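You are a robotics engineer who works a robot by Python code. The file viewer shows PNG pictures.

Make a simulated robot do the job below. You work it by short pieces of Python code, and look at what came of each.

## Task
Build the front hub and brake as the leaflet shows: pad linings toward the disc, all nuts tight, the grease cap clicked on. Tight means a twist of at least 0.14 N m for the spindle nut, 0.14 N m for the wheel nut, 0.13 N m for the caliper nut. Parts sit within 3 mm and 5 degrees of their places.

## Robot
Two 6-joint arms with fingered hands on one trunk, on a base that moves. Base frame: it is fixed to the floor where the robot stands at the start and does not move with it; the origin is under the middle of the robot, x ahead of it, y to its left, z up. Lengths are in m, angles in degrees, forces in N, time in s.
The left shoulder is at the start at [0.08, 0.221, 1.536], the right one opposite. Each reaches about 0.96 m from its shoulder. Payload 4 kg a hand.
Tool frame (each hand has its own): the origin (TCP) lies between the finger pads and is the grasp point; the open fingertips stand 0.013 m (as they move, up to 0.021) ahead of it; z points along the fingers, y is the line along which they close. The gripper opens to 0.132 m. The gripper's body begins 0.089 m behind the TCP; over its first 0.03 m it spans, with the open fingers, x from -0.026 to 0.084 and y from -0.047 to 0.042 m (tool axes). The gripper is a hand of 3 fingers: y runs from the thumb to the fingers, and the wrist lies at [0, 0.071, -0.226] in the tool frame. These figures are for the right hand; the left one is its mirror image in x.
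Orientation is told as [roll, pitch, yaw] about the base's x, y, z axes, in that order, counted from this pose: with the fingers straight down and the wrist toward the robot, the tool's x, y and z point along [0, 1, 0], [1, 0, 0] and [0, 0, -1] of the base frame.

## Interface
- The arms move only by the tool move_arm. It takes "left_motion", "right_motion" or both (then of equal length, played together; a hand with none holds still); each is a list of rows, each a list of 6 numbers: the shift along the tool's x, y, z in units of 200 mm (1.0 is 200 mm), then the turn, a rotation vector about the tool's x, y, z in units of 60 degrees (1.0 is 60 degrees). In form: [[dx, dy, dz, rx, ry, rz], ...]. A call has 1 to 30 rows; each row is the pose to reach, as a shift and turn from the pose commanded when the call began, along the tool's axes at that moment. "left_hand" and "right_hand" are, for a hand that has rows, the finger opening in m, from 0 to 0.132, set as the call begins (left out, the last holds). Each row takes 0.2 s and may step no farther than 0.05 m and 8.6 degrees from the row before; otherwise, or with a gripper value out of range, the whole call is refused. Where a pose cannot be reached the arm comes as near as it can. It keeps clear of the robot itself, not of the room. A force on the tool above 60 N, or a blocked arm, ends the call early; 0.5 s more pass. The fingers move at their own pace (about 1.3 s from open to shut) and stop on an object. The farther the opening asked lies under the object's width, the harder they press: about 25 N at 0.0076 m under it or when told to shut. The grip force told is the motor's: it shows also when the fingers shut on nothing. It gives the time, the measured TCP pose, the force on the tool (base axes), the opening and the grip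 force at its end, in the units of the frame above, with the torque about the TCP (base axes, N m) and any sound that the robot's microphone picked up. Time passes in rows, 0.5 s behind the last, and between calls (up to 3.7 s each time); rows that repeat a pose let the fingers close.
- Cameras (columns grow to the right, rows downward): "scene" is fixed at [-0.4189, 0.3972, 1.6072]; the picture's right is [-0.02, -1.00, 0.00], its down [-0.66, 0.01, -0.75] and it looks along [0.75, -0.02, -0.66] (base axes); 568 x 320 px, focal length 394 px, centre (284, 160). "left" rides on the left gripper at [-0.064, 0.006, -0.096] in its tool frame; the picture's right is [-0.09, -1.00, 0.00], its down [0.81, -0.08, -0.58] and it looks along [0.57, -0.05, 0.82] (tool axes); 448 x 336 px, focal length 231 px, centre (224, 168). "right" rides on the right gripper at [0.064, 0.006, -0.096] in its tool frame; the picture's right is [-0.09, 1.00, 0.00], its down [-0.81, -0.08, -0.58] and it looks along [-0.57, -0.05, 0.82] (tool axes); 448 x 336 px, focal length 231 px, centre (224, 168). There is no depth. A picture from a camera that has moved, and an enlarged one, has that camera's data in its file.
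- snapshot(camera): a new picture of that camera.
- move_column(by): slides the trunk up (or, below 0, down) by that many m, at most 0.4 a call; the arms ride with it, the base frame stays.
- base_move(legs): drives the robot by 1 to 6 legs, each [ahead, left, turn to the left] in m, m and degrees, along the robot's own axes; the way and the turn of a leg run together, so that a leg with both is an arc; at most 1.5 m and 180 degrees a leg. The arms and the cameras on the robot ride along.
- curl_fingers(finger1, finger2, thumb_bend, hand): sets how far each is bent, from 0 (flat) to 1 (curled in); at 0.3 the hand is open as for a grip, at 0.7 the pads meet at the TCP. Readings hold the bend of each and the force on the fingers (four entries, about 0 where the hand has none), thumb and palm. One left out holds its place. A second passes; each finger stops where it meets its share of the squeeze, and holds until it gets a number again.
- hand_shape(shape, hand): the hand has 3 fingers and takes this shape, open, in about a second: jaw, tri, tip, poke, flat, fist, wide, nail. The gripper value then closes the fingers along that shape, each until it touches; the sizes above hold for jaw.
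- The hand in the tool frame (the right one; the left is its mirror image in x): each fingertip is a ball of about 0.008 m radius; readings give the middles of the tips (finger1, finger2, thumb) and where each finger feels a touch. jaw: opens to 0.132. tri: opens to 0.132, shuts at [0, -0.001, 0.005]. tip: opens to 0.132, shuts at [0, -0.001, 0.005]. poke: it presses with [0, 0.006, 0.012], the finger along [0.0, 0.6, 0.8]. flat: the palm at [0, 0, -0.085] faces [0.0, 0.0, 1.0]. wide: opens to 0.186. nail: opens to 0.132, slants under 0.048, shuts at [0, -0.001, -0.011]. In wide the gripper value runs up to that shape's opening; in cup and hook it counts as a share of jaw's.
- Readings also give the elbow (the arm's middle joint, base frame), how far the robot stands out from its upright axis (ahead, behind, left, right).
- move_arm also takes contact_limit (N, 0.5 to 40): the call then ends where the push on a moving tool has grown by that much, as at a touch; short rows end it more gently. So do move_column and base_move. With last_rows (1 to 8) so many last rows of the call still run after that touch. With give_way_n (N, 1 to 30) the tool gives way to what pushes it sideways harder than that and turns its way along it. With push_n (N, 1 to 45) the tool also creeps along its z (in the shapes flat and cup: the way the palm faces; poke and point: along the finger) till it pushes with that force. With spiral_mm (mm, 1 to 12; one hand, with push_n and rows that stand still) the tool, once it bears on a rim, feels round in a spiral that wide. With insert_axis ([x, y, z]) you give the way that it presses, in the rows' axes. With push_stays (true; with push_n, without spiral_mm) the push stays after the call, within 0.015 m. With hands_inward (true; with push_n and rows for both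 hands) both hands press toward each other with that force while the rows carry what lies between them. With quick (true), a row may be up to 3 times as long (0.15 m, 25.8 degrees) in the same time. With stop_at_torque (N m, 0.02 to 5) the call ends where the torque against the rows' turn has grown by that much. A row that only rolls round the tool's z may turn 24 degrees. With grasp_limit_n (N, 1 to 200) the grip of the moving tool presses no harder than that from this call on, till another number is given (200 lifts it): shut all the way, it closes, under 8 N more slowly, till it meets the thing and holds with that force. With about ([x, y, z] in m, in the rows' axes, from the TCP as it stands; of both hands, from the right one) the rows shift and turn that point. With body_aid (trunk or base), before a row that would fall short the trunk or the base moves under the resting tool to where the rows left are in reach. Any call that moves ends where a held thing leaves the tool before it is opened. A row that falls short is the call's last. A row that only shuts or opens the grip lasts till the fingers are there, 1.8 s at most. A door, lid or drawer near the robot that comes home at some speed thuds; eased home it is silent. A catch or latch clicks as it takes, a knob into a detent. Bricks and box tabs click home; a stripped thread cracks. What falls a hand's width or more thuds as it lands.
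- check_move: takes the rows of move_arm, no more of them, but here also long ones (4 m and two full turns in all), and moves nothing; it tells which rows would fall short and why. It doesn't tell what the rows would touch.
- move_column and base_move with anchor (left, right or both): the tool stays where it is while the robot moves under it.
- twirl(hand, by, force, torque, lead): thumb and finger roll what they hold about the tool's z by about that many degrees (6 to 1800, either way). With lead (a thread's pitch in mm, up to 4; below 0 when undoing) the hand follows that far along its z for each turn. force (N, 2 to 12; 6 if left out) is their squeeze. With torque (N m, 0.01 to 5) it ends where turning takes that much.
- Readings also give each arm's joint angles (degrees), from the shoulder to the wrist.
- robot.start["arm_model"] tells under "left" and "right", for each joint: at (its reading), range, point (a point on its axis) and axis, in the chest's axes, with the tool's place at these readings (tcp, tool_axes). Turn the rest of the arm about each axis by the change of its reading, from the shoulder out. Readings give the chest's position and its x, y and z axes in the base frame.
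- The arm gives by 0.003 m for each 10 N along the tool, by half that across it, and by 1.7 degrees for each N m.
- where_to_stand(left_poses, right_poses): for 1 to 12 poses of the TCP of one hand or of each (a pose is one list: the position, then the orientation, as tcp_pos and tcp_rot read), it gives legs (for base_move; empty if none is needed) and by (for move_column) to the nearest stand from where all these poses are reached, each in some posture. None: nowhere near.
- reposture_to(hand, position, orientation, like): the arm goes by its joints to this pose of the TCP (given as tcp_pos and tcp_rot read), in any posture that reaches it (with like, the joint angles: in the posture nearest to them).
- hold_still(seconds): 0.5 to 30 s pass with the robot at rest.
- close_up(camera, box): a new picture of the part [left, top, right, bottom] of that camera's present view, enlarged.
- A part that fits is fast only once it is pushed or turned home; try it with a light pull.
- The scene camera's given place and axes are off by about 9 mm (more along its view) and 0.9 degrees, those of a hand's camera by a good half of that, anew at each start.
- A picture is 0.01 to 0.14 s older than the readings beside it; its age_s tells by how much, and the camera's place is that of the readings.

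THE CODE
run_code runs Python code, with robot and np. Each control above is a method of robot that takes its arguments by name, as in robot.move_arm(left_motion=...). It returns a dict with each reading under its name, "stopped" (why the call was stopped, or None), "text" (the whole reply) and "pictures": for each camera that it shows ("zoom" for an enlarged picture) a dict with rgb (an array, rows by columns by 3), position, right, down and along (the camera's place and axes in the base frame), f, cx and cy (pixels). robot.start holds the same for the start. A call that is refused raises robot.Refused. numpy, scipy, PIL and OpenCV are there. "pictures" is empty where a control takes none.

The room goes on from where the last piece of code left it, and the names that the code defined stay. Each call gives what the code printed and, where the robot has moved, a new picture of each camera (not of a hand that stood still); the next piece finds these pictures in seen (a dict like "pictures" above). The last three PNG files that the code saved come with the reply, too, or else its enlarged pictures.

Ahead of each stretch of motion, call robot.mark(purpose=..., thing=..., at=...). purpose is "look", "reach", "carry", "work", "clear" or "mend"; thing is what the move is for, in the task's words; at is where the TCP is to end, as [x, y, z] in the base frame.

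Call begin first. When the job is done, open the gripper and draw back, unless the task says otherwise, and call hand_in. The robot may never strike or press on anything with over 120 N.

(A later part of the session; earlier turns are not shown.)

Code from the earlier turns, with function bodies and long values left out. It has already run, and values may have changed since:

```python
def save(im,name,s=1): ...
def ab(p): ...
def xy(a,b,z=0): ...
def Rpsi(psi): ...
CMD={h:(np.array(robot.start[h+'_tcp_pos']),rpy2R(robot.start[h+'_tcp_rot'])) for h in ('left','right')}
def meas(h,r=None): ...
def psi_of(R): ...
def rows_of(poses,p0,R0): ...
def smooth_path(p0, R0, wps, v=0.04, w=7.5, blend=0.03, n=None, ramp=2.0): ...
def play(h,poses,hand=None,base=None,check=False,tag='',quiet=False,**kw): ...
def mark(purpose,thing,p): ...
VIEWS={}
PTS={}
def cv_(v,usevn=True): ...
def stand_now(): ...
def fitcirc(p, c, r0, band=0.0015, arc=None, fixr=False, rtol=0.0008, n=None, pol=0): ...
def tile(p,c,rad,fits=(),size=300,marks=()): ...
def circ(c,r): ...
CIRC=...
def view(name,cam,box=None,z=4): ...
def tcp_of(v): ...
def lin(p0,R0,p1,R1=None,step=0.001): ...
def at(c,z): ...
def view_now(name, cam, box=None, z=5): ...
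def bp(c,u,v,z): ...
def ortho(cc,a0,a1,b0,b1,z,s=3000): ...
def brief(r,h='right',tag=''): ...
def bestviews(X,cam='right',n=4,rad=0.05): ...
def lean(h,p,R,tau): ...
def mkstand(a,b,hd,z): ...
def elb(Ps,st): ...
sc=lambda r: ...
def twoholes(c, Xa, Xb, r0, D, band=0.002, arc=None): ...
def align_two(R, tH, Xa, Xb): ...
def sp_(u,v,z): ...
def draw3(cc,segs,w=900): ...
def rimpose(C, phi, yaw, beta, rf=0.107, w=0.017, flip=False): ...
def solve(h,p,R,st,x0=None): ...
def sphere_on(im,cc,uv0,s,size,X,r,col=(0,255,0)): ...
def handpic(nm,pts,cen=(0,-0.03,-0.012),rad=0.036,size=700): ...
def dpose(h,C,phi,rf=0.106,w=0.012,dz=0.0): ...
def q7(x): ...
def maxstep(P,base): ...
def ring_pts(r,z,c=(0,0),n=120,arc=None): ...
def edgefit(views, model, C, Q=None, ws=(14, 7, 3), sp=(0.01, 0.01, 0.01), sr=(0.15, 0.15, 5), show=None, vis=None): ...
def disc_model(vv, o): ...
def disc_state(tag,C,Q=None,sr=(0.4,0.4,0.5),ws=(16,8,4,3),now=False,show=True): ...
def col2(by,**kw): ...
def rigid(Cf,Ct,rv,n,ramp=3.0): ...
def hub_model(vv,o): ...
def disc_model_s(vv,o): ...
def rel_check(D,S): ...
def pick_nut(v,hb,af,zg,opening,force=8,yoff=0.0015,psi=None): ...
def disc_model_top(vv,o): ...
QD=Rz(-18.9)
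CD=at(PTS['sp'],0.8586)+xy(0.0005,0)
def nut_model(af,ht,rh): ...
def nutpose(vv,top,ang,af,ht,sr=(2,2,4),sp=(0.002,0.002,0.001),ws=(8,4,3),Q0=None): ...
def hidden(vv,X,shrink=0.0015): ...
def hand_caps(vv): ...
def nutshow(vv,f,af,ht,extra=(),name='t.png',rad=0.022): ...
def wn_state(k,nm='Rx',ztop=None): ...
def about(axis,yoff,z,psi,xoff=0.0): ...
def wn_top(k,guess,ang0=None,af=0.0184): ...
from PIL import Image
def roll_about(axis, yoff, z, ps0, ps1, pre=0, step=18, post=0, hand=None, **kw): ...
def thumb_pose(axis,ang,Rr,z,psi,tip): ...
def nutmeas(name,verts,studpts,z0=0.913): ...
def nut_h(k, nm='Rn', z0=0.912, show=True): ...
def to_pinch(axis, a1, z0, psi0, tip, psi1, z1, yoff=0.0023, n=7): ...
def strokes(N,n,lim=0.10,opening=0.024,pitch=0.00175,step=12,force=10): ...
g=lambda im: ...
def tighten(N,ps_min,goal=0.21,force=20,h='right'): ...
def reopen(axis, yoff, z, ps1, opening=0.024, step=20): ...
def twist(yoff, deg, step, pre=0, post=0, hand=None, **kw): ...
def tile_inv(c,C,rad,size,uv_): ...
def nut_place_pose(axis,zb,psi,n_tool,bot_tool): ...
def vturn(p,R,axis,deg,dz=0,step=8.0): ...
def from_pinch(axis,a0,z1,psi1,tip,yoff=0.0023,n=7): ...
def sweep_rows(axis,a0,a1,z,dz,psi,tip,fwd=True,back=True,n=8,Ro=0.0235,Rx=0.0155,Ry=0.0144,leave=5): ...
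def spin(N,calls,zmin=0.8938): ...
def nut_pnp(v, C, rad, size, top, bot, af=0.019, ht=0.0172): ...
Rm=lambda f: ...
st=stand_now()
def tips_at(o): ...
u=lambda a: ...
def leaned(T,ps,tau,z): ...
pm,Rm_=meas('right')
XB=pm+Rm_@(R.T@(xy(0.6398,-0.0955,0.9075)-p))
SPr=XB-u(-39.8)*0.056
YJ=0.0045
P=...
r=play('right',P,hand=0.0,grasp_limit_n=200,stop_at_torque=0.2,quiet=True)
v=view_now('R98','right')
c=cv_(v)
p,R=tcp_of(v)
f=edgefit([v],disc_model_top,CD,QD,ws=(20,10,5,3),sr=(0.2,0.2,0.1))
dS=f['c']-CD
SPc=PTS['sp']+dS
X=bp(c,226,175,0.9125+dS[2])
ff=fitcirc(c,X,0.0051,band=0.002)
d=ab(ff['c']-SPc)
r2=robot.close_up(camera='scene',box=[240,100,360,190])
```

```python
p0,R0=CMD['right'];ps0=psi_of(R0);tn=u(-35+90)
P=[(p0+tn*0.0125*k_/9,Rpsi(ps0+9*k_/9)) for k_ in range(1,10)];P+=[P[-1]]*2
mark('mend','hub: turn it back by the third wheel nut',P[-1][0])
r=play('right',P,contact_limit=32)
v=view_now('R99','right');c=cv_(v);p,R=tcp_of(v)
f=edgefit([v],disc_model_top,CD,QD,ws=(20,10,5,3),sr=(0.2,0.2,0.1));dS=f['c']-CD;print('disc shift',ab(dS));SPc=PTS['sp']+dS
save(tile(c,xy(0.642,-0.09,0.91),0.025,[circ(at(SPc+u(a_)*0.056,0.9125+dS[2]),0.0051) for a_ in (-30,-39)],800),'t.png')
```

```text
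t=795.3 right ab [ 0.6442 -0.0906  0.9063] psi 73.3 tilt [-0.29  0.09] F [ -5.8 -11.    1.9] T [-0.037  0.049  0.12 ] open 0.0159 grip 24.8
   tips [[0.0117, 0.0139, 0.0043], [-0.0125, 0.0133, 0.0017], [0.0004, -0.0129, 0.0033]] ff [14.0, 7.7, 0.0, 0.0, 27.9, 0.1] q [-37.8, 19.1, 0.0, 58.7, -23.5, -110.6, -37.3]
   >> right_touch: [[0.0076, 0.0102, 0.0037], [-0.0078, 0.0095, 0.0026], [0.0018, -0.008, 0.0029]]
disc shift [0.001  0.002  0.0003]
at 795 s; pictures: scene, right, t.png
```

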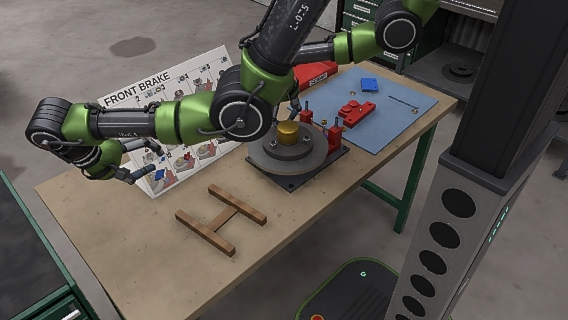

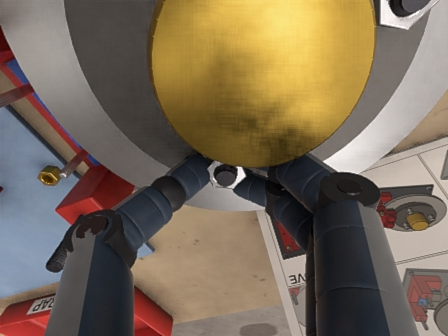

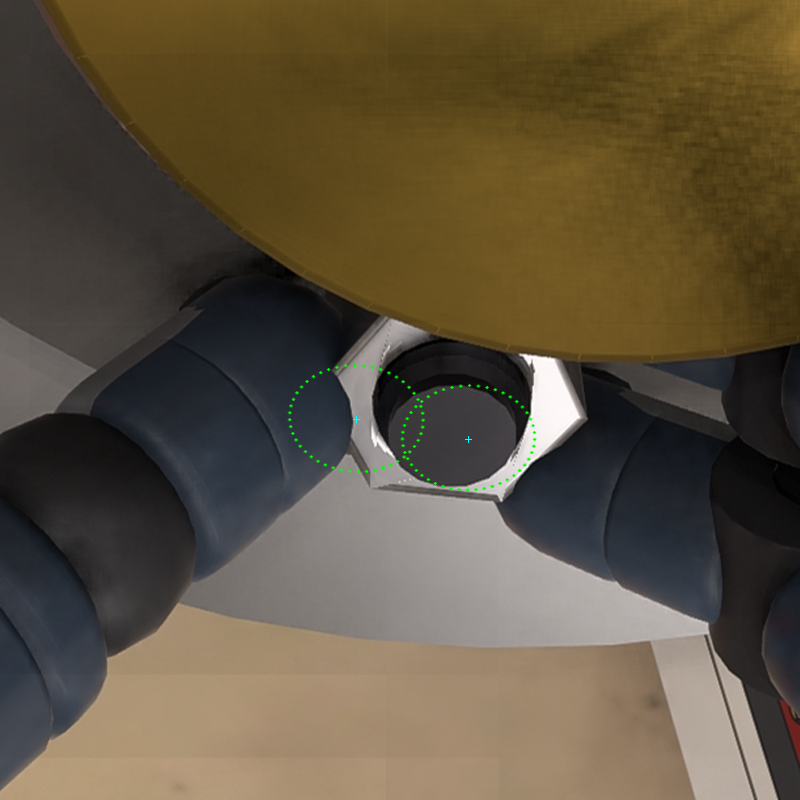

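```python
XB=SPr+u(-31.2)*0.056;YJ=0.004
def about_l(axis,yoff,z,psi,tau):
    R=lean('right',at(axis,z),Rpsi(psi),tau);a=at(axis,z-0.004);return a-R@np.array([0,yoff,0.004]),R
P=[about_l(XB,YJ,0.9078,73,0)]*2+[about_l(XB,YJ,0.9078,73-41*f_,3.8*min(1,f_*1.2)) for f_ in (0.12,0.3,0.49,0.68,0.87,1.0)]
Q=[about_l(XB,YJ,0.9078,32-1.3*k_,3.8) for k_ in range(1,10)]
print([round(solve('right',*q,st)[1],1) for q in P+Q],maxstep(P,CMD['right']))
t=robot.check_move(right_motion=rows_of(P+Q,*CMD['right']))['text'];print(t[:60]);assert 'every row' in t
mark('work','third wheel nut: tighten it',Q[-1][0])
r=play('right',P,hand=0.025,quiet=True);brief(r)
r=play('right',[P[-1]]+Q[:5]+[Q[4]],hand=0.0,grasp_limit_n=200,stop_at_torque=0.27,quiet=True);brief(r);print(r['right_touch'],r['right_ft_torque'],r['right_fingertips'])
v=nut_h('B',z0=0.908)
```

```text
[np.float64(4.8), np.float64(4.8), np.float64(3.6), np.float64(2.2), np.float64(1.2), np.float64(0.6), np.float64(0.3), np.float64(0.2), np.float64(0.2), np.float64(0.2), np.float64(0.3), np.float64(0.3), np.float64(0.4), np.float64(0.4), np.float64(0.5), np.float64(0.6), np.float64(0.7)] [0.0054 7.838 ]
every row is in reach
right fingertips at the last pose, as 
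 t=797.4 [ 0.6409 -0.0896  0.9079] psi 32 F [0.9 0.8 0. ] Tz -0.01 open 0.026 grip 0.1 [0.1, 0.3, 0.0]  []
 t=800.1 [ 0.6411 -0.0878  0.9057] psi 26 F [-1.8 -0.9  0. ] Tz 0.10 open 0.0106 grip 25.0 [16.0, 10.4, 21.6]  []
[[0.0065, 0.0076, 0.0097], [-0.0076, 0.0121, 0.0036], [-0.0001, -0.0052, 0.0034]] [0.13, 0.05, 0.1] [[0.0122, 0.0087, 0.0047], [-0.0117, 0.0141, 0.0048], [-0.0007, -0.0111, 0.0038]]
at 800 s; pictures: scene, right, t.png
```

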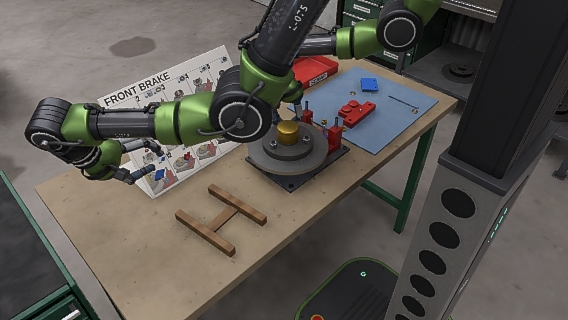

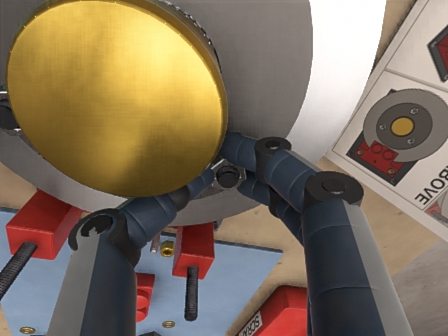

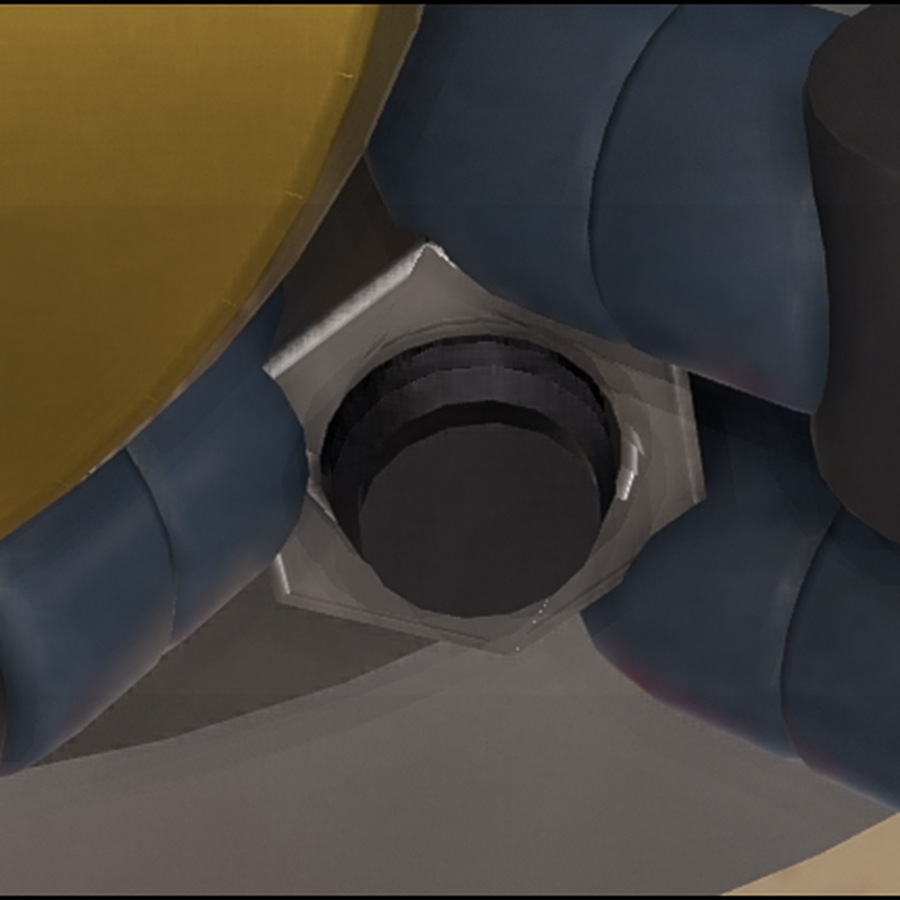

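```python
nutmeas('Rn',[(706,497),(515,657),(280,598),(262,366),(430,238)],[(360,522),(600,520),(480,423),(480,617),(394,450),(568,452),(568,590),(394,590)],z0=0.9075)
r=play('right',Q[5:7]+[Q[6]],quiet=True);brief(r);print(r['right_touch'],r['right_ft_torque'],r['right_fingertips'])
if r['right_ft_torque'][2]<0.23:
    r=play('right',Q[7:9]+[Q[8]],quiet=True);brief(r);print(r['right_touch'],r['right_ft_torque'],r['right_fingertips'])
v=nut_h('B',z0=0.908)
```

```text
Rn centre [ 0.6455 -0.0883] af -18.67 flat 29.3 top above stud -4.97 r 4.97 1.98 0.457
 t=800.9 [ 0.6409 -0.0878  0.9057] psi 23 F [-3.8 -0.2  0.1] Tz 0.14 open 0.0105 grip 25.2 [18.5, 10.1, 22.4]  []
[[0.008, 0.0056, 0.0099], [-0.0067, 0.0122, 0.004], [0.0008, -0.0062, 0.0023]] [0.1, 0.08, 0.14] [[0.0122, 0.0087, 0.0047], [-0.0117, 0.0141, 0.0048], [-0.0007, -0.0111, 0.0038]]
 t=801.6 [ 0.6407 -0.0876  0.9057] psi 21 F [-2.3 -0.4  0.2] Tz 0.19 open 0.0104 grip 25.0 [18.7, 10.6, 23.1]  []
[[0.007, 0.0061, 0.0107], [-0.0073, 0.0118, 0.0029], [0.0011, -0.0062, 0.0032]] [0.07, 0.07, 0.19] [[0.0122, 0.0087, 0.0047], [-0.0117, 0.0141, 0.0048], [-0.0007, -0.0111, 0.0038]]
at 802 s; pictures: scene, right, t.png
```

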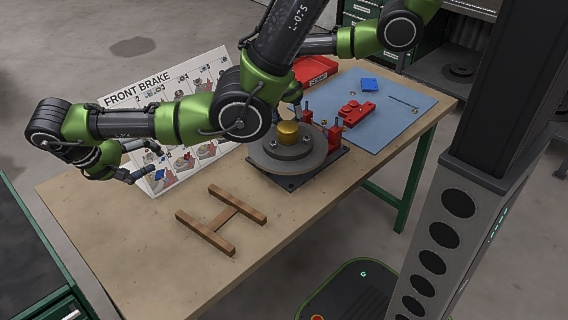

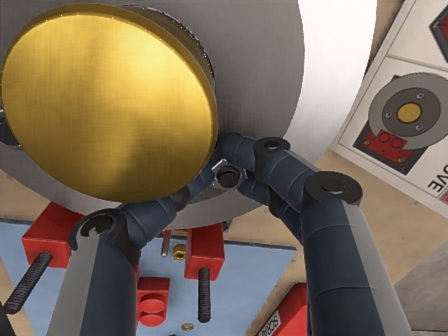

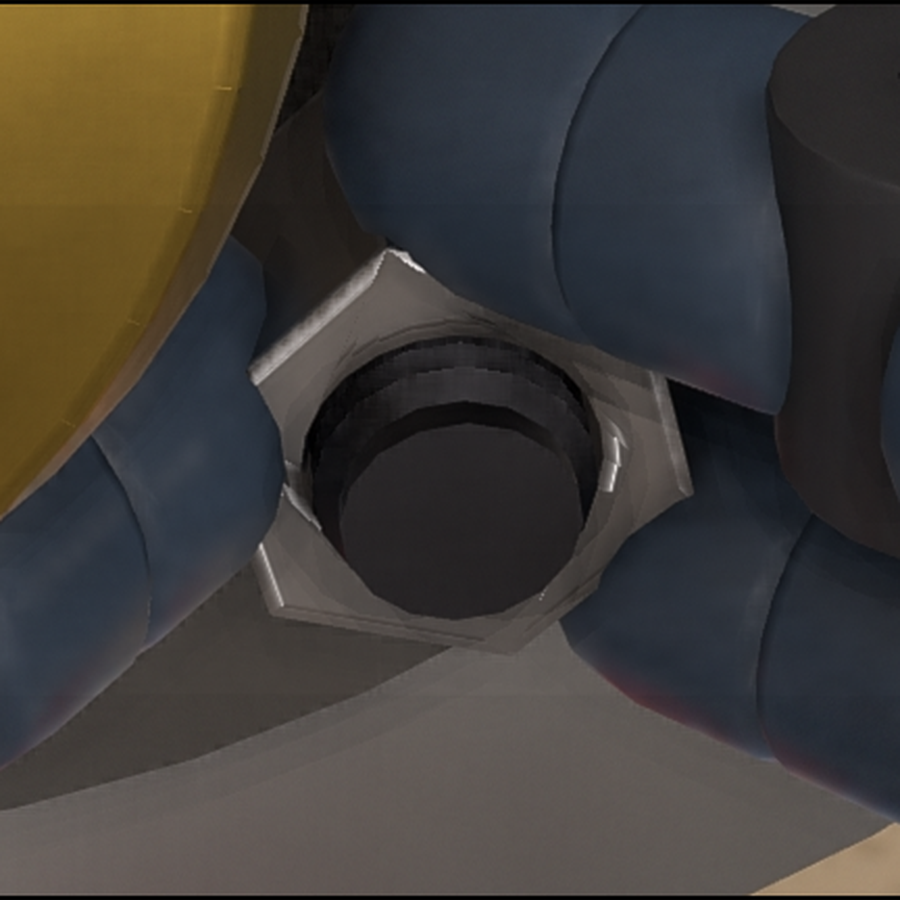

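```python
nutmeas('Rn',[(693,492),(515,656),(272,614),(246,378),(390,247)],[(339,522),(583,520),(461,423),(461,619),(374,450),(550,452),(550,592),(374,592)],z0=0.9075)
c=cv_(VIEWS['R90']);H1,H2=[fitcirc(c,PTS[k],0.0039,band=0.003)['c'] for k in ('padB1','padB2')]
d=ab(H2-H1);psP=np.degrees(np.arctan2(d[1],d[0]));HM=(H1+H2)/2;gP=HM-Rpsi(psP)[:,0]*0.032;print(psP,ab(HM),ab(gP))
p0,R0=CMD['right'];st=stand_now()
def autolean(P,m=1.5):
    need=[]
    for q,ps in P:
        for tau in np.arange(0,30,0.5):
            if solve('right',q,lean('right',q,Rpsi(ps),tau),st)[1]>m: break
        need.append(tau)
    return np.array(need)
PP=smooth_path(p0,Rpsi(21),[(at(p0+xy(0.001,-0.001),0.932),Rpsi(30)),(xy(0.70,-0.125,0.945),Rpsi(62)),(xy(0.715,-0.24,0.945),Rpsi(92)),(xy(0.70,-0.48,0.91),Rpsi(124)),(at(gP,0.875),Rpsi(psP))],v=0.04,w=6.8,blend=0.012,ramp=2.5)
nd=autolean([(q,psi_of(Rq)) for q,Rq in PP]);print(len(PP),nd)
print([ab(q[0]).round(3).tolist()+[round(psi_of(q[1]))] for q in PP])
```

```text
Rn centre [ 0.6452 -0.0886] af 18.53 flat 28.2 top above stud -4.81 r 5.01 2.49 0.563
131.852283096926 [ 0.6603 -0.5955  0.8226] [ 0.6841 -0.5741  0.8226]
22 [ 8.  11.5 14.5 14.  13.  10.5  7.   1.5  0.   0.   0.   0.   0.   0.   0.   0.   0.   0.   0.   0.   0.   0. ]
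[[0.641, -0.091, 0.911, 22], [0.642, -0.091, 0.922, 26], [0.647, -0.095, 0.933, 33], [0.659, -0.101, 0.936, 39], [0.671, -0.108, 0.938, 46], [0.683, -0.115, 0.941, 53], [0.695, -0.122, 0.944, 59], [0.702, -0.14, 0.945, 66], [0.705, -0.165, 0.945, 73], [0.709, -0.191, 0.945, 79], [0.712, -0.216, 0.945, 86], [0.715, -0.243, 0.944, 92], [0.712, -0.281, 0.939, 97], [0.71, -0.32, 0.933, 103], [0.708, -0.358, 0.928, 108], [0.705, -0.397, 0.922, 113], [0.703, -0.436, 0.916, 118], [0.7, -0.474, 0.911, 123], [0.695, -0.511, 0.899, 127], [0.689, -0.545, 0.886, 129], [0.685, -0.567, 0.878, 131], [0.684, -0.574, 0.875, 132]]
at 802 s; pictures: none, as the robot has not moved
```

```python
PP=smooth_path(p0,Rpsi(21),[(p0+xy(0.012,-0.008,0.012),Rpsi(30)),(xy(0.70,-0.125,0.924),Rpsi(60)),(xy(0.718,-0.24,0.924),Rpsi(90)),(xy(0.70,-0.48,0.90),Rpsi(124)),(at(gP,0.875),Rpsi(psP))],v=0.04,w=7.2,blend=0.012,ramp=2.5)
nd=autolean([(q,psi_of(Rq)) for q,Rq in PP[:10]]);nd=np.r_[nd,np.zeros(len(PP)-10)]
for i in range(1,len(nd)): nd[i]=max(nd[i],nd[i-1]-3)
print(nd)
P=[(p0,R0)]+[(q,lean('right',q,Rq,t_)) for (q,Rq),t_ in zip(PP,nd)]
t=robot.check_move(right_motion=rows_of(P,*CMD['right']))['text'];print(len(P),maxstep(P,CMD['right']),t[:60]);assert 'every row' in t
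XBn=xy(0.6452,-0.0886)
for q,Rq in P[:7]:
    T=q+tips_at(0.03)@Rq.T;print('nut',(np.linalg.norm((T-XBn)[:,:2],axis=1)*1000).round(0),'cap',(np.linalg.norm((T-SPr)[:,:2],axis=1)*1000).round(0),'z',(T[:,2]*1000).round(0))
mark('reach','outer pad',at(gP,0.824))
r=play('right',P,hand=0.030)
v=view('R100','right');c=cv_(v);p,R=tcp_of(v)
H1,H2,ff=twoholes(c,H1,H2,0.0039,0.050,band=0.003);print(ab(H1),ab(H2),[(round(f['frac'],2),round(f['rms'],2)) for f in ff])
save(tile(c,(H1+H2)/2,0.05,ff,800),'t.png')
```

```text
[ 7.5  9.5 10.5  9.   6.   3.   0.   0.   0.   0.   0.   0.   0.   0.   0.   0.   0.   0.   0.   0.   0. ]
22 [0.0391 7.667 ] every row is in reach
right fingertips at the last pose, as 
nut [22. 22. 28.] cap [63. 78. 44.] z [904. 904. 902.]
nut [22. 25. 27.] cap [64. 80. 47.] z [908. 907. 902.]
nut [24. 31. 25.] cap [69. 86. 55.] z [914. 914. 907.]
nut [28. 41. 26.] cap [77. 96. 69.] z [919. 919. 912.]
nut [35. 51. 35.] cap [ 86. 106.  83.] z [919. 920. 913.]
nut [42. 62. 47.] cap [ 95. 117.  98.] z [919. 920. 916.]
nut [50. 72. 60.] cap [104. 127. 113.] z [919. 920. 918.]
t=808.0 right ab [ 0.6828 -0.5711  0.8745] psi 131.7 tilt [0.08 0.21] F [-0.8 -0.7  0.1] T [ 0.008 -0.021 -0.02 ] open 0.0299 grip 0.2
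   tips [[0.0123, 0.024, 0.0052], [-0.0119, 0.0231, 0.0063], [0.0004, -0.0242, 0.0047]] ff [0.0, 0.0, 0.1, 0.0, 0.0, 0.0] q [29.3, 6.7, 0.0, 70.1, -18.7, -39.8, -150.4]
[ 0.6776 -0.6145  0.8227] [ 0.6443 -0.5772  0.8227] [(np.float64(0.95), np.float64(0.37)), (np.float64(0.94), np.float64(0.43))]
at 808 s; pictures: scene, right, t.png
```

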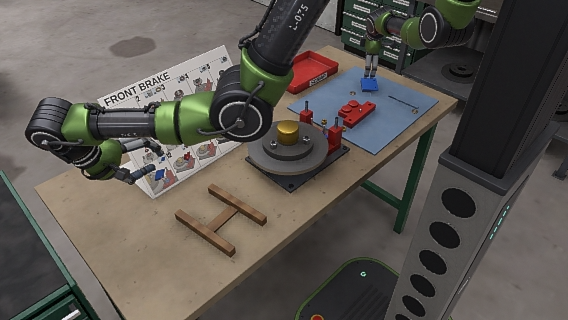

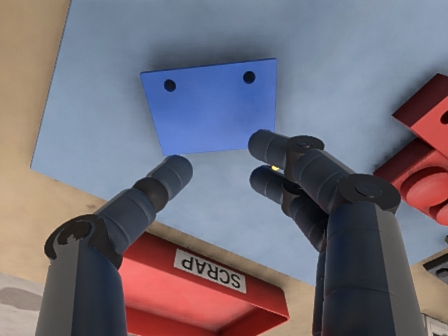

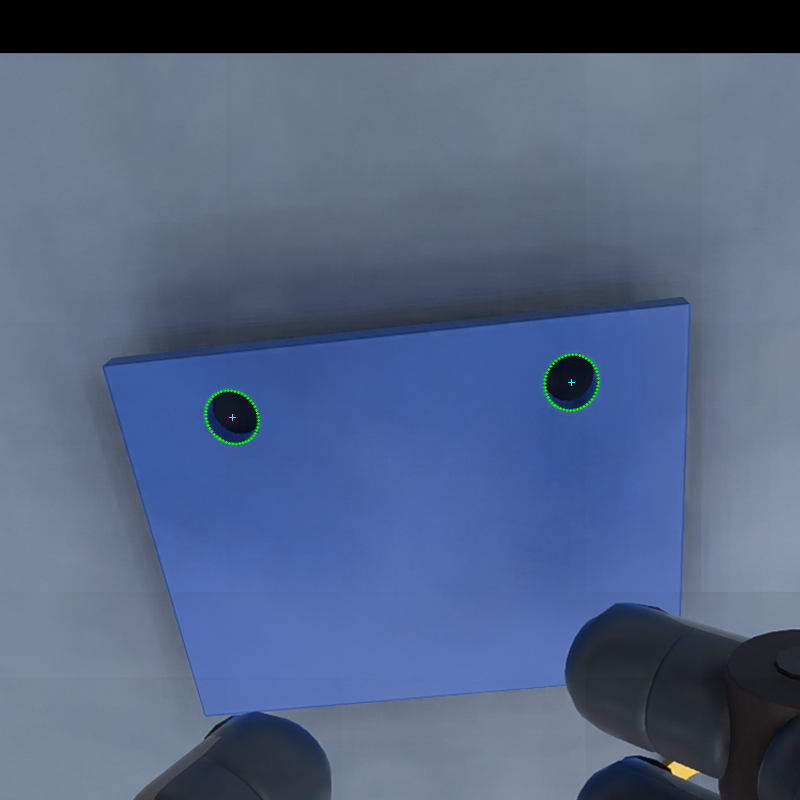

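```python
d=ab(H2-H1);psP=np.degrees(np.arctan2(d[1],d[0]));HM=(H1+H2)/2;Rg=Rpsi(psP);pg=at(HM-Rg[:,0]*0.030,0.8242)
CMD['right']=((tcp_of(v)[0]+CMD['right'][0])/2,CMD['right'][1])
r=play('right',smooth_path(*CMD['right'],[(pg,Rg)],n=8,ramp=3),hand=0.100,quiet=True);brief(r)
print(ab(pg))
if abs(r['right_force'][2])<3:
    r=play('right',[(pg,Rg)]*2,hand=0.0,grasp_limit_n=20)
v=view('R101','right');c=cv_(v);p,R=tcp_of(v)
h1,h2,ff=twoholes(c,H1,H2,0.0039,0.050,band=0.003);tH=[R.T@(h-p) for h in (h1,h2)];print(np.array(tH).round(4),[(round(f['frac'],2),round(f['rms'],2)) for f in ff])
save(tile(c,(H1+H2)/2,0.05,ff,800),'t.png')
```

```text
t=810.0 [ 0.682  -0.5741  0.8242] psi 132 F [-0.8 -0.4  0.5] Tz 0.01 open 0.1009 grip 0.1 [0.0, 0.1, 0.0]  []
[ 0.6834 -0.5759  0.8242]
t=811.6 right ab [ 0.6822 -0.5746  0.8241] psi 131.7 tilt [0.08 0.21] F [ 0.4 -0.6 -0.1] T [0.042 0.015 0.01 ] open 0.077 grip 20.0
   tips [[0.0121, 0.0474, 0.0048], [-0.0122, 0.0464, 0.0047], [-0.0007, -0.0476, 0.004]] ff [9.9, 10.1, 0.0, 0.0, 20.2, 0.0] q [29.7, 11.3, 0.0, 54.7, -23.9, -29.7, -144.3]
   >> right_touch: [[0.0126, 0.0412, 0.0051], [-0.0124, 0.0409, 0.0051], [0.0001, -0.0435, 0.0041]]
[[ 0.0315 -0.0255  0.0008]
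 [ 0.0316  0.0245  0.0009]] [(np.float64(0.99), np.float64(0.63)), (np.float64(0.98), np.float64(0.44))]
at 812 s; pictures: scene, right, t.png
```

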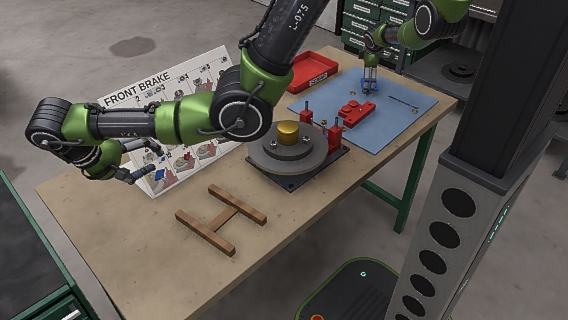

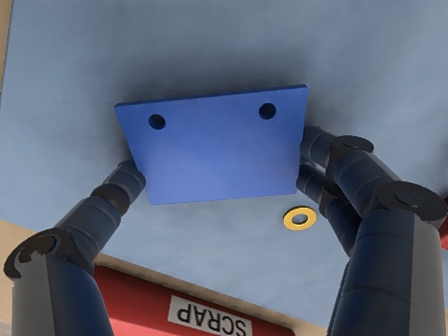

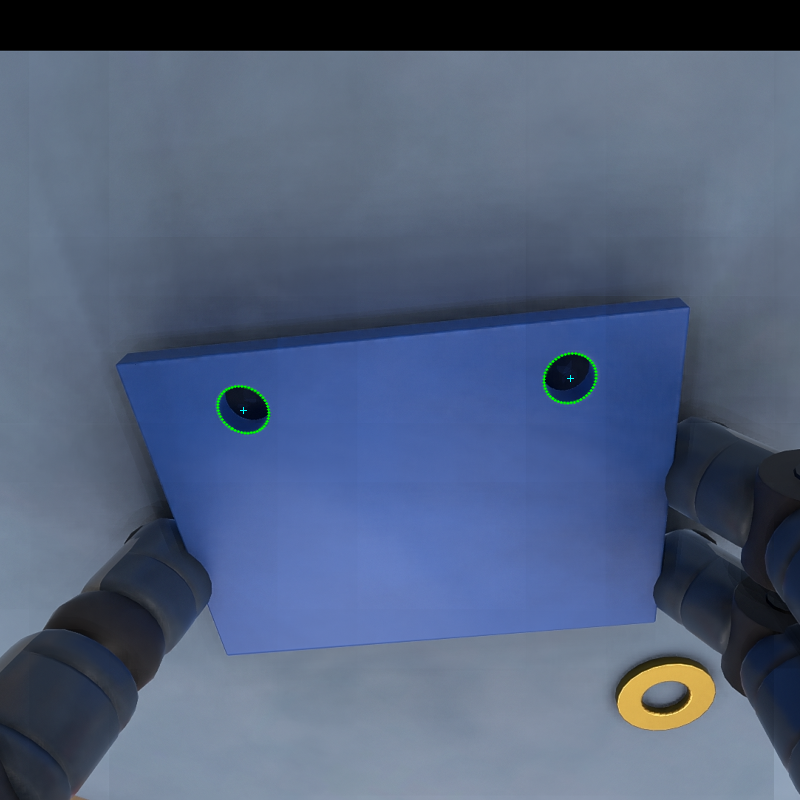

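```python
print(ab(PTS['pin1']),ab(PTS['pin2']))
tm=(tH[0]+tH[1])/2;Rp=align_two(Rpsi(180),tH,PTS['pin1'],PTS['pin2']);print(psi_of(Rp))
PM=(PTS['pin1']+PTS['pin2'])/2
ph=at(PM-Rp@tm+xy(0,-0.002),0.902)
p0,R0=CMD['right']
P=smooth_path(p0,R0,[(at(p0,0.862),R0),(xy(0.65,-0.44,0.935),Rpsi(150)),(xy(0.605,-0.26,0.962),Rpsi(172)),(at(ph,0.962),Rp),(ph,Rp)],v=0.032,w=7,blend=0.016,ramp=3)
t=robot.check_move(right_motion=rows_of(P,*CMD['right']))['text'];print(len(P),maxstep(P,CMD['right']),t[:60]);assert 'every row' in t
print([ab(q[0]).round(3).tolist()+[round(psi_of(q[1]))] for q in P])
mark('carry','outer pad',at(ph,0.888))
r=play('right',P)
v=view('R102','right');c=cv_(v);p,R=tcp_of(v)
h1,h2,ff=twoholes(c,p+R@tH[0],p+R@tH[1],0.0039,0.050,band=0.002);tH2=[R.T@(h-p) for h in (h1,h2)];print(np.array(tH2).round(4),[(round(f['frac'],2),round(f['rms'],2)) for f in ff])
save(tile(c,(h1+h2)/2,0.06,ff+[circ(PTS['pin1'],0.003),circ(PTS['pin2'],0.003),circ(PTS['stud1'],0.004),circ(PTS['stud2'],0.004)],1000),'t.png')
```

```text
[ 0.621  -0.1907  0.8859] [ 0.5708 -0.1905  0.8861]
179.7291534699403
20 [0.0319 3.7445] every row is in reach
right fingertips at the last pose, as 
[[0.683, -0.576, 0.83, 132], [0.683, -0.576, 0.845, 132], [0.681, -0.566, 0.866, 133], [0.674, -0.54, 0.881, 137], [0.668, -0.512, 0.896, 140], [0.661, -0.485, 0.911, 144], [0.654, -0.457, 0.926, 148], [0.647, -0.429, 0.937, 151], [0.64, -0.398, 0.941, 155], [0.632, -0.367, 0.946, 159], [0.624, -0.337, 0.95, 163], [0.617, -0.306, 0.955, 166], [0.609, -0.275, 0.96, 170], [0.604, -0.244, 0.962, 173], [0.6, -0.213, 0.962, 176], [0.597, -0.181, 0.962, 178], [0.596, -0.161, 0.949, 180], [0.596, -0.161, 0.923, 180], [0.596, -0.161, 0.907, 180], [0.596, -0.161, 0.902, 180]]
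t=816.5 right ab [ 0.5953 -0.1601  0.9014] psi 179.5 tilt [0.  0.1] F [-0.3  1.1 -1.9] T [-0.043  0.013  0.03 ] open 0.0769 grip 20.2
   tips [[0.0121, 0.0474, 0.0048], [-0.0122, 0.0464, 0.0047], [-0.0007, -0.0476, 0.004]] ff [10.0, 10.1, 0.0, 0.0, 20.2, 0.1] q [-33.4, -12.4, 0.0, 95.0, -27.4, -51.0, -134.6]
   >> right_touch: [[0.0127, 0.0417, 0.0049], [-0.0118, 0.0417, 0.0055], [0.0004, -0.0431, 0.0035]]
[[ 0.0314 -0.0255  0.0014]
 [ 0.0316  0.0245  0.0015]] [(np.float64(1.0), np.float64(0.53)), (np.float64(0.96), np.float64(0.62))]
at 817 s; pictures: scene, right, t.png
```

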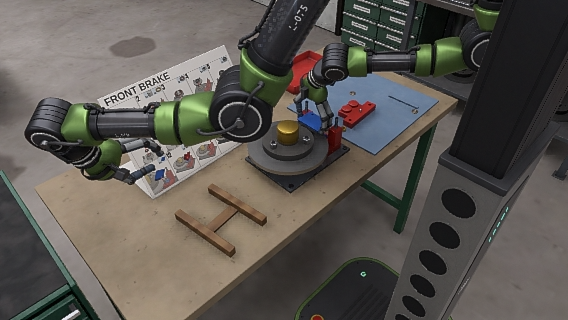

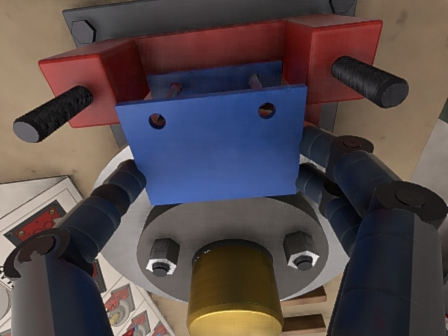

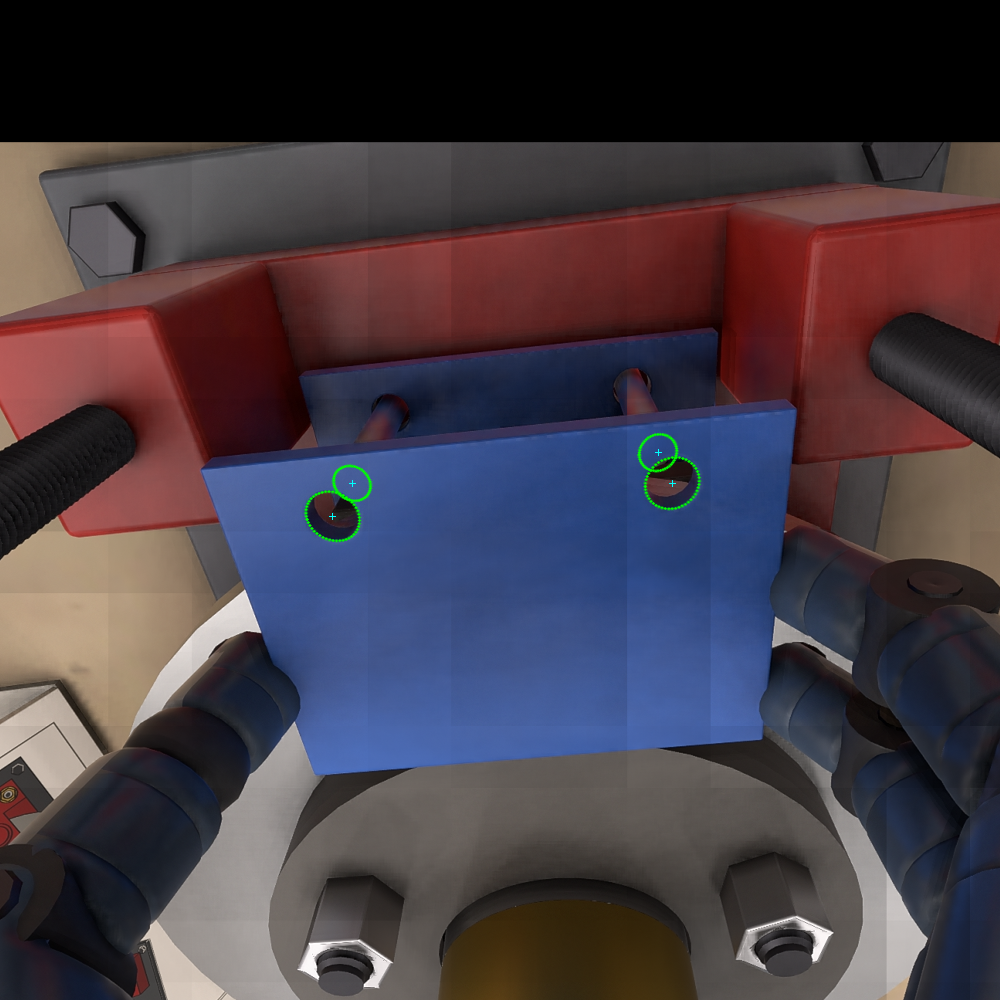

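```python
print({k:CIRC.get(k) for k in ('stud1','stud2','pin1','pin2')},ab(PTS['stud1']),ab(PTS['stud2']))
D=np.linalg.norm(PTS['stud1']-PTS['stud2'])
s1,s2,fs=twoholes(c,PTS['stud1'],PTS['stud2'],CIRC['stud1'],D,band=0.003);print(ab(s1-PTS['stud1']),ab(s2-PTS['stud2']),[(round(f['frac'],2),round(f['rms'],2),round(f['r'],4)) for f in fs])
dd=(s1+s2-PTS['stud1']-PTS['stud2'])/2
P1,P2=PTS['pin1']+dd,PTS['pin2']+dd
print('holes',ab(h1),ab(h2),'pins',ab(P1),ab(P2))
v2=view('Rz','right',[140,60,290,140],6);c2=cv_(v2)
ims=[tile(c2,at(X,0.868),0.016,[circ(at(X,z),0.003) for z in (0.85,0.865,0.886)],600) for X in (P1,P2)]
save((np.clip(np.hstack(ims)/255.,0,1)**0.6*300).clip(0,255).astype(np.uint8),'t.png')
```

```text
{'stud1': 0.004, 'stud2': 0.004, 'pin1': None, 'pin2': None} [ 0.6574 -0.2025  0.9264] [ 0.535  -0.2025  0.9268]
[ 0.0002 -0.0003  0.0001] [ 0.0002 -0.0003  0.0001] [(np.float64(0.97), np.float64(0.36), np.float64(0.004)), (np.float64(0.92), np.float64(0.36), np.float64(0.004))]
holes [ 0.6207 -0.1911  0.9001] [ 0.5707 -0.1909  0.9   ] pins [ 0.6211 -0.191   0.886 ] [ 0.571  -0.1909  0.8862]
at 817 s; pictures: t.png
```

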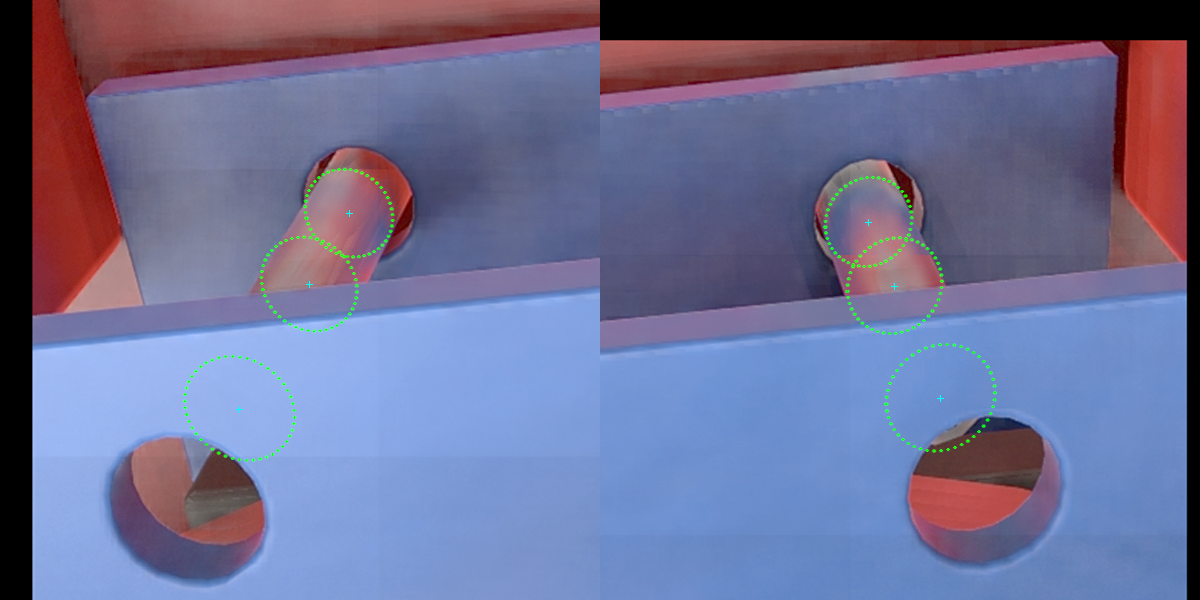

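```python
sh=at((P1+P2)/2-(h1+h2)/2,0);p0,R0=CMD['right']
P=lin(p0,R0,p0+sh-[0,0,0.004],step=0.002)+lin(p0+sh-[0,0,0.004],R0,p0+sh-[0,0,0.0165],step=0.0014)
r=play('right',P,contact_limit=4)
v=view_now('R103','right');c=cv_(v);p,R=tcp_of(v)
h1,h2,ff=twoholes(c,p+R@tH2[0],p+R@tH2[1],0.0039,0.050,band=0.0015,arc=None);s1,s2,fs=twoholes(c,PTS['stud1'],PTS['stud2'],0.004,D,band=0.003);dd=(s1+s2-PTS['stud1']-PTS['stud2'])/2
print(ab(h1-dd),ab(h2-dd),ab(dd))
save(tile(c,(h1+h2)/2,0.05,ff,1000),'t.png')
```

```text
t=819.3 right ab [ 0.5964 -0.1614  0.8859] psi 179.5 tilt [0.  0.1] F [0.7 1.4 1.1] T [-0.002  0.085  0.   ] open 0.0767 grip 20.0
   tips [[0.0121, 0.0474, 0.0048], [-0.0122, 0.0464, 0.0047], [-0.0007, -0.0476, 0.004]] ff [10.1, 10.0, 0.1, 0.0, 20.6, 0.1] q [-33.1, -11.7, 0.0, 91.8, -28.2, -48.6, -133.4]
   >> right_touch: [[0.0118, 0.0408, 0.0051], [-0.0113, 0.0416, 0.005], [0.0004, -0.0428, 0.0039]]
[ 0.6215 -0.1913  0.8854] [ 0.5715 -0.1909  0.8853] [-0.0001  0.0006  0.0008]
at 819 s; pictures: scene, right, t.png
```

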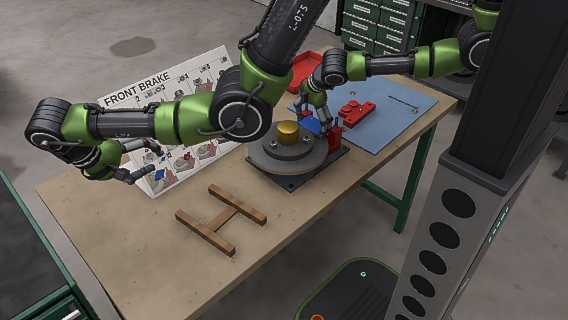

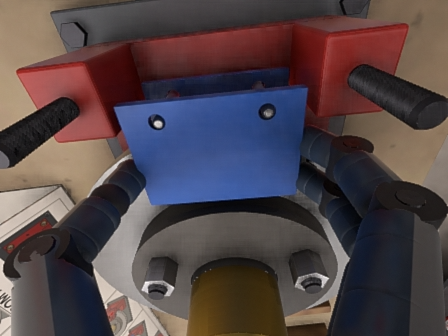

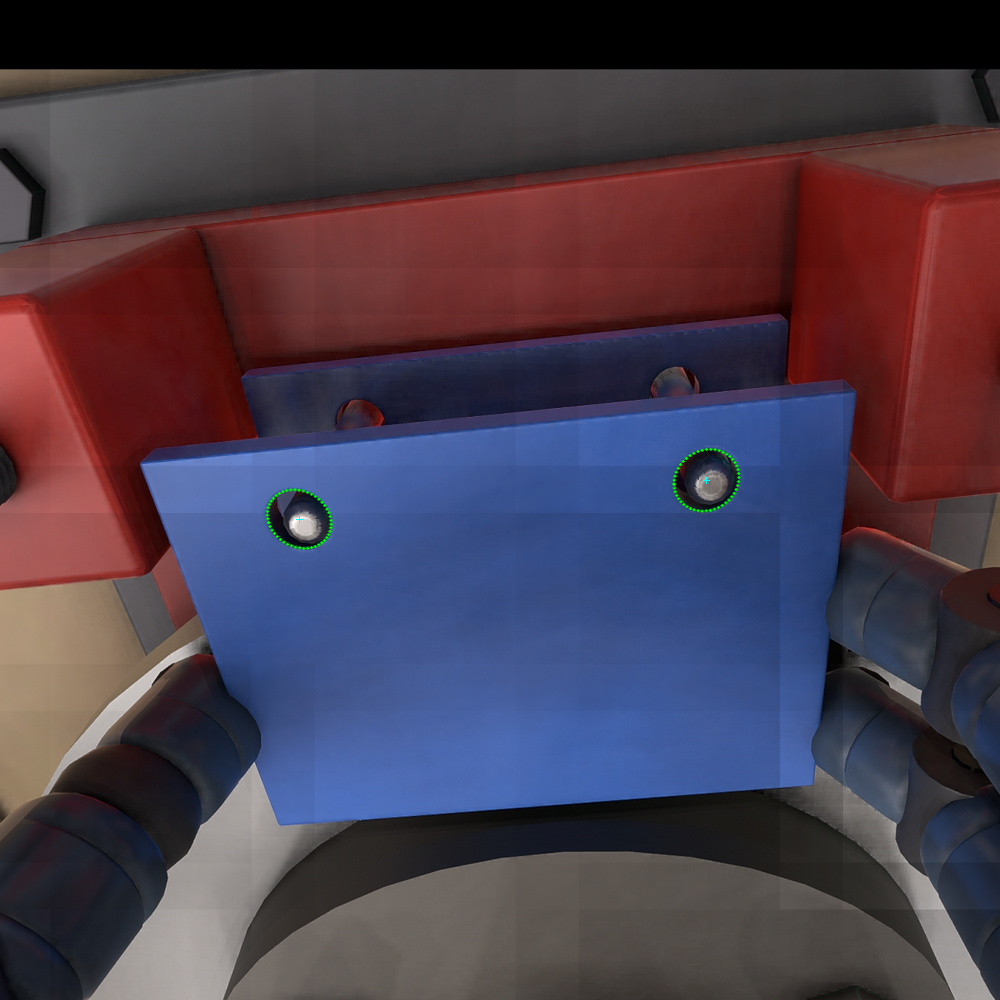

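```python
X=(PTS['calh1']+PTS['calh2'])/2+xy(0.015,0);bv=bestviews(X,n=6,rad=0.075);print(bv)
ims=[ortho(cv_(VIEWS[n]),0.54,0.67,-0.49,-0.30,0.8297,s=3600) for _,n in bv[:4]]
save(np.vstack([np.hstack(ims[:2]),np.hstack(ims[2:4])]),'t.png')
st=stand_now()
for nm,P_,zs,pss in (('pick',xy(0.605,-0.394),(0.829,),(4,94,184)),('place',xy(0.596,-0.177),(0.907,0.955),(90,180,270))):
    for z in zs:
        for ps in pss:
            q,m,pts=solve('right',at(P_,z),Rpsi(ps),st);print(nm,z,ps,q.round(0),round(m,1),round(elb(pts,st),3) if pts is not None else '')
```

```text
[(np.float64(0.38), 'R3'), (np.float64(0.45), 'R4')]
Traceback (most recent call last):
  File "code274", line 3, in <module>
    save(np.vstack([np.hstack(ims[:2]),np.hstack(ims[2:4])]),'t.png')
                                       ~~~~~~~~~^^^^^^^^^^
ValueError: need at least one array to concatenate
at 819 s; pictures: none, as the robot has not moved
```

```python
bv=bestviews(X,n=3,rad=0.04);print(bv)
ims=[ortho(cv_(VIEWS[n]),0.54,0.67,-0.49,-0.30,0.8297,s=3600) for n in ['R3','R4']+[n for _,n in bv if n not in ('R3','R4')][:2]]
while len(ims)<4: ims.append(ims[0]*0)
save(np.vstack([np.hstack(ims[:2]),np.hstack(ims[2:4])]),'t.png')
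r2=robot.close_up(camera='scene',box=[328,92,388,134]);Image.fromarray(r2['pictures']['zoom']['rgb']).save('s.png')
st=stand_now()
for nm,P_,zs,pss in (('pick',xy(0.605,-0.394),(0.829,),(4,94,184)),('place',xy(0.596,-0.177),(0.907,0.955),(90,180,270))):
    for z in zs:
        for ps in pss:
            q,m,pts=solve('right',at(P_,z),Rpsi(ps),st);print(nm,z,ps,q.round(0),round(m,1),round(elb(pts,st),3) if pts is not None else '')
```

```text
[(np.float64(0.38), 'R3'), (np.float64(0.45), 'R4'), (np.float64(0.65), 'R1')]
pick 0.829 4 [  10.   10.   57.   -9. -106.  -14.] 8.8 0.186
pick 0.829 94 [  1.  -4.  73. -42. -72. -80.] 43.3 0.126
pick 0.829 184 [ 17. -12.  81.  25. -34. 142.] 29.6 0.109
place 0.907 90 [ -34.    1.   82.  -34. -105.  -59.] 9.6 0.113
place 0.907 180 [ -30.  -14.   97.  -25.  -50. -140.] 32.1 0.146
place 0.907 270 [-13.  -7.  91.  40. -77.  96.] 37.8 0.124
place 0.955 90 [ -34.    0.   91.  -35. -112.  -64.] 2.8 0.113
place 0.955 180 [ -30.  -15.  106.  -22.  -57. -144.] 28.2 0.15
place 0.955 270 [-13.  -8. 100.  39. -83. 101.] 31.6 0.125
at 819 s; pictures: t.png, s.png
```

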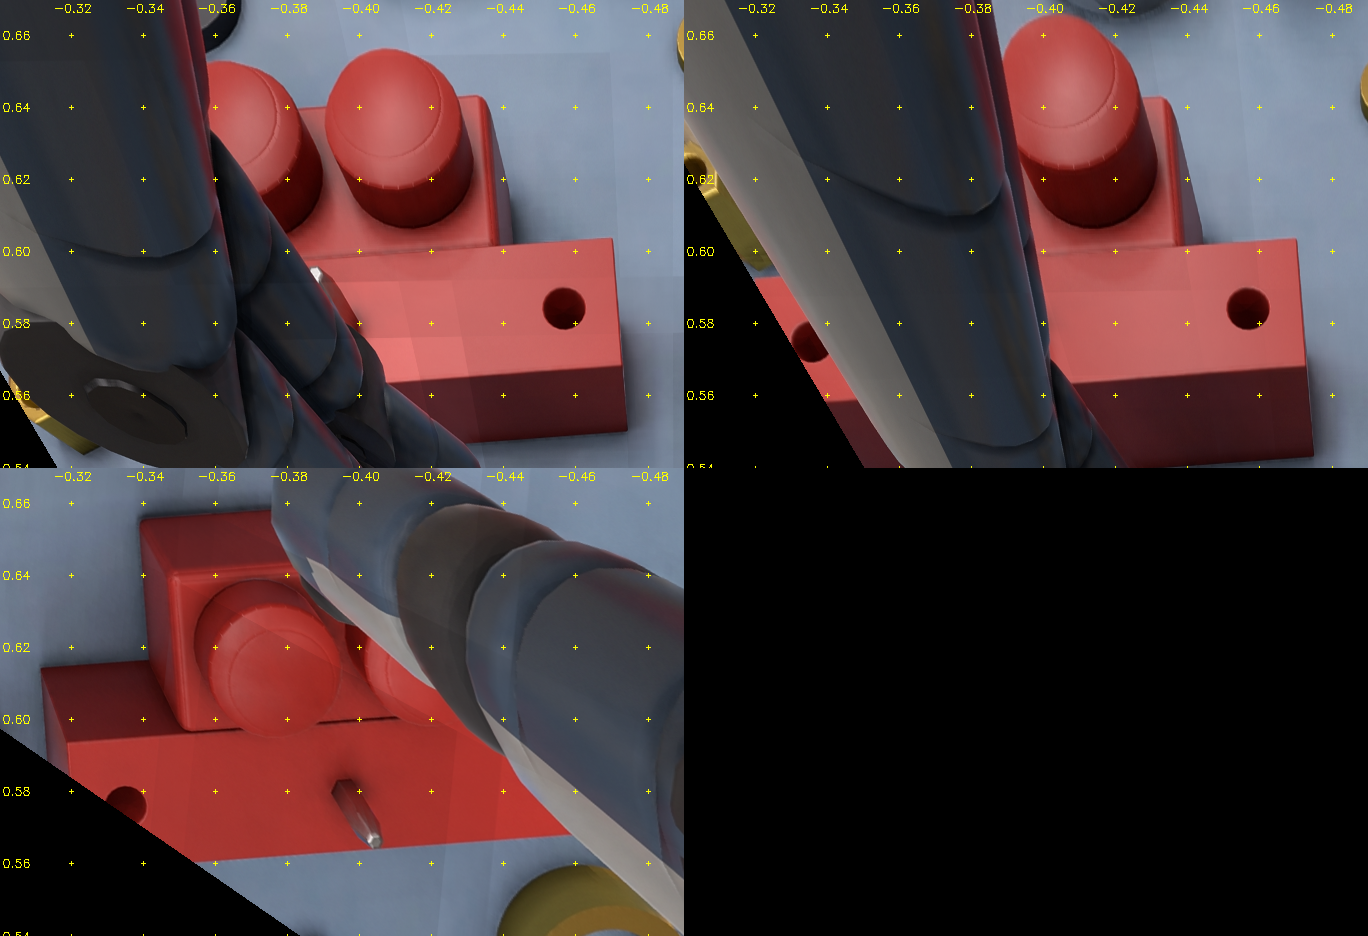

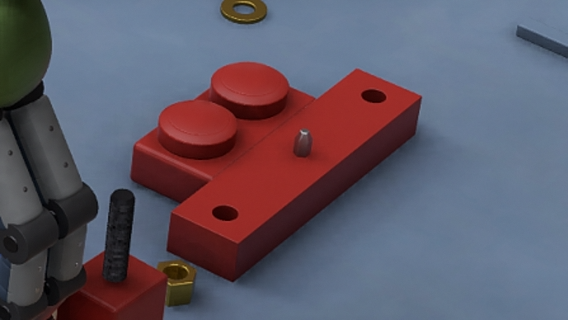

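```python
d=ab(PTS['calh1']-PTS['calh2']);psB=np.degrees(np.arctan2(d[1],d[0]))-90;CM=(PTS['calh1']+PTS['calh2'])/2;gB=CM+Rpsi(psB)[:,1]*0.0215;print(psB,ab(gB))
p0,R0=CMD['right']
PP=smooth_path(p0,R0,[(at(p0,0.955),Rpsi(178)),(xy(0.60,-0.21,0.96),Rpsi(150)),(xy(0.61,-0.30,0.935),Rpsi(95)),(xy(0.61,-0.37,0.885),Rpsi(40)),(at(gB,0.872),Rpsi(psB))],v=0.03,w=8.2,blend=0.02,ramp=2.0)
nd=autolean([(q,psi_of(Rq)) for q,Rq in PP],m=1.0);print(len(PP),nd)
P=[(p0,R0)]+[(q,lean('right',q,Rq,t_)) for (q,Rq),t_ in zip(PP,nd)]
print([ab(q[0]).round(3).tolist()+[round(psi_of(q[1]))] for q in P])
t=robot.check_move(right_motion=rows_of(P,*CMD['right']))['text'];print(len(P),maxstep(P,CMD['right']),t[:160])
```

```text
4.208731661943915 [ 0.6016 -0.3941  0.8297]
26 [0. 0. 0. 0. 0. 0. 0. 0. 0. 0. 0. 0. 0. 0. 0. 0. 0. 0. 0. 0. 0. 0. 0. 1. 2. 2.]
[[0.596, -0.161, 0.886, 180], [0.596, -0.161, 0.893, 180], [0.596, -0.161, 0.915, 179], [0.596, -0.162, 0.943, 178], [0.597, -0.17, 0.956, 173], [0.598, -0.184, 0.957, 165], [0.599, -0.198, 0.959, 157], [0.6, -0.212, 0.959, 149], [0.602, -0.225, 0.956, 141], [0.603, -0.238, 0.952, 133], [0.605, -0.251, 0.949, 125], [0.606, -0.265, 0.945, 117], [0.608, -0.278, 0.941, 109], [0.609, -0.291, 0.938, 101], [0.61, -0.303, 0.933, 93], [0.61, -0.313, 0.925, 85], [0.61, -0.324, 0.918, 77], [0.61, -0.334, 0.911, 68], [0.61, -0.344, 0.904, 60], [0.61, -0.354, 0.896, 52], [0.61, -0.364, 0.889, 44], [0.609, -0.372, 0.884, 36], [0.607, -0.378, 0.881, 28], [0.605, -0.383, 0.878, 20], [0.603, -0.389, 0.875, 12], [0.602, -0.393, 0.873, 6], [0.602, -0.394, 0.872, 4]]
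27 [0.028  8.0947] every row is in reach
right fingertips at the last pose, as now bent (base frame): [[0.73, 0.172, 0.868], [0.748, 0.156, 0.868], [0.675, 0.094, 0.866]]
at 819 s; pictures: scene
```

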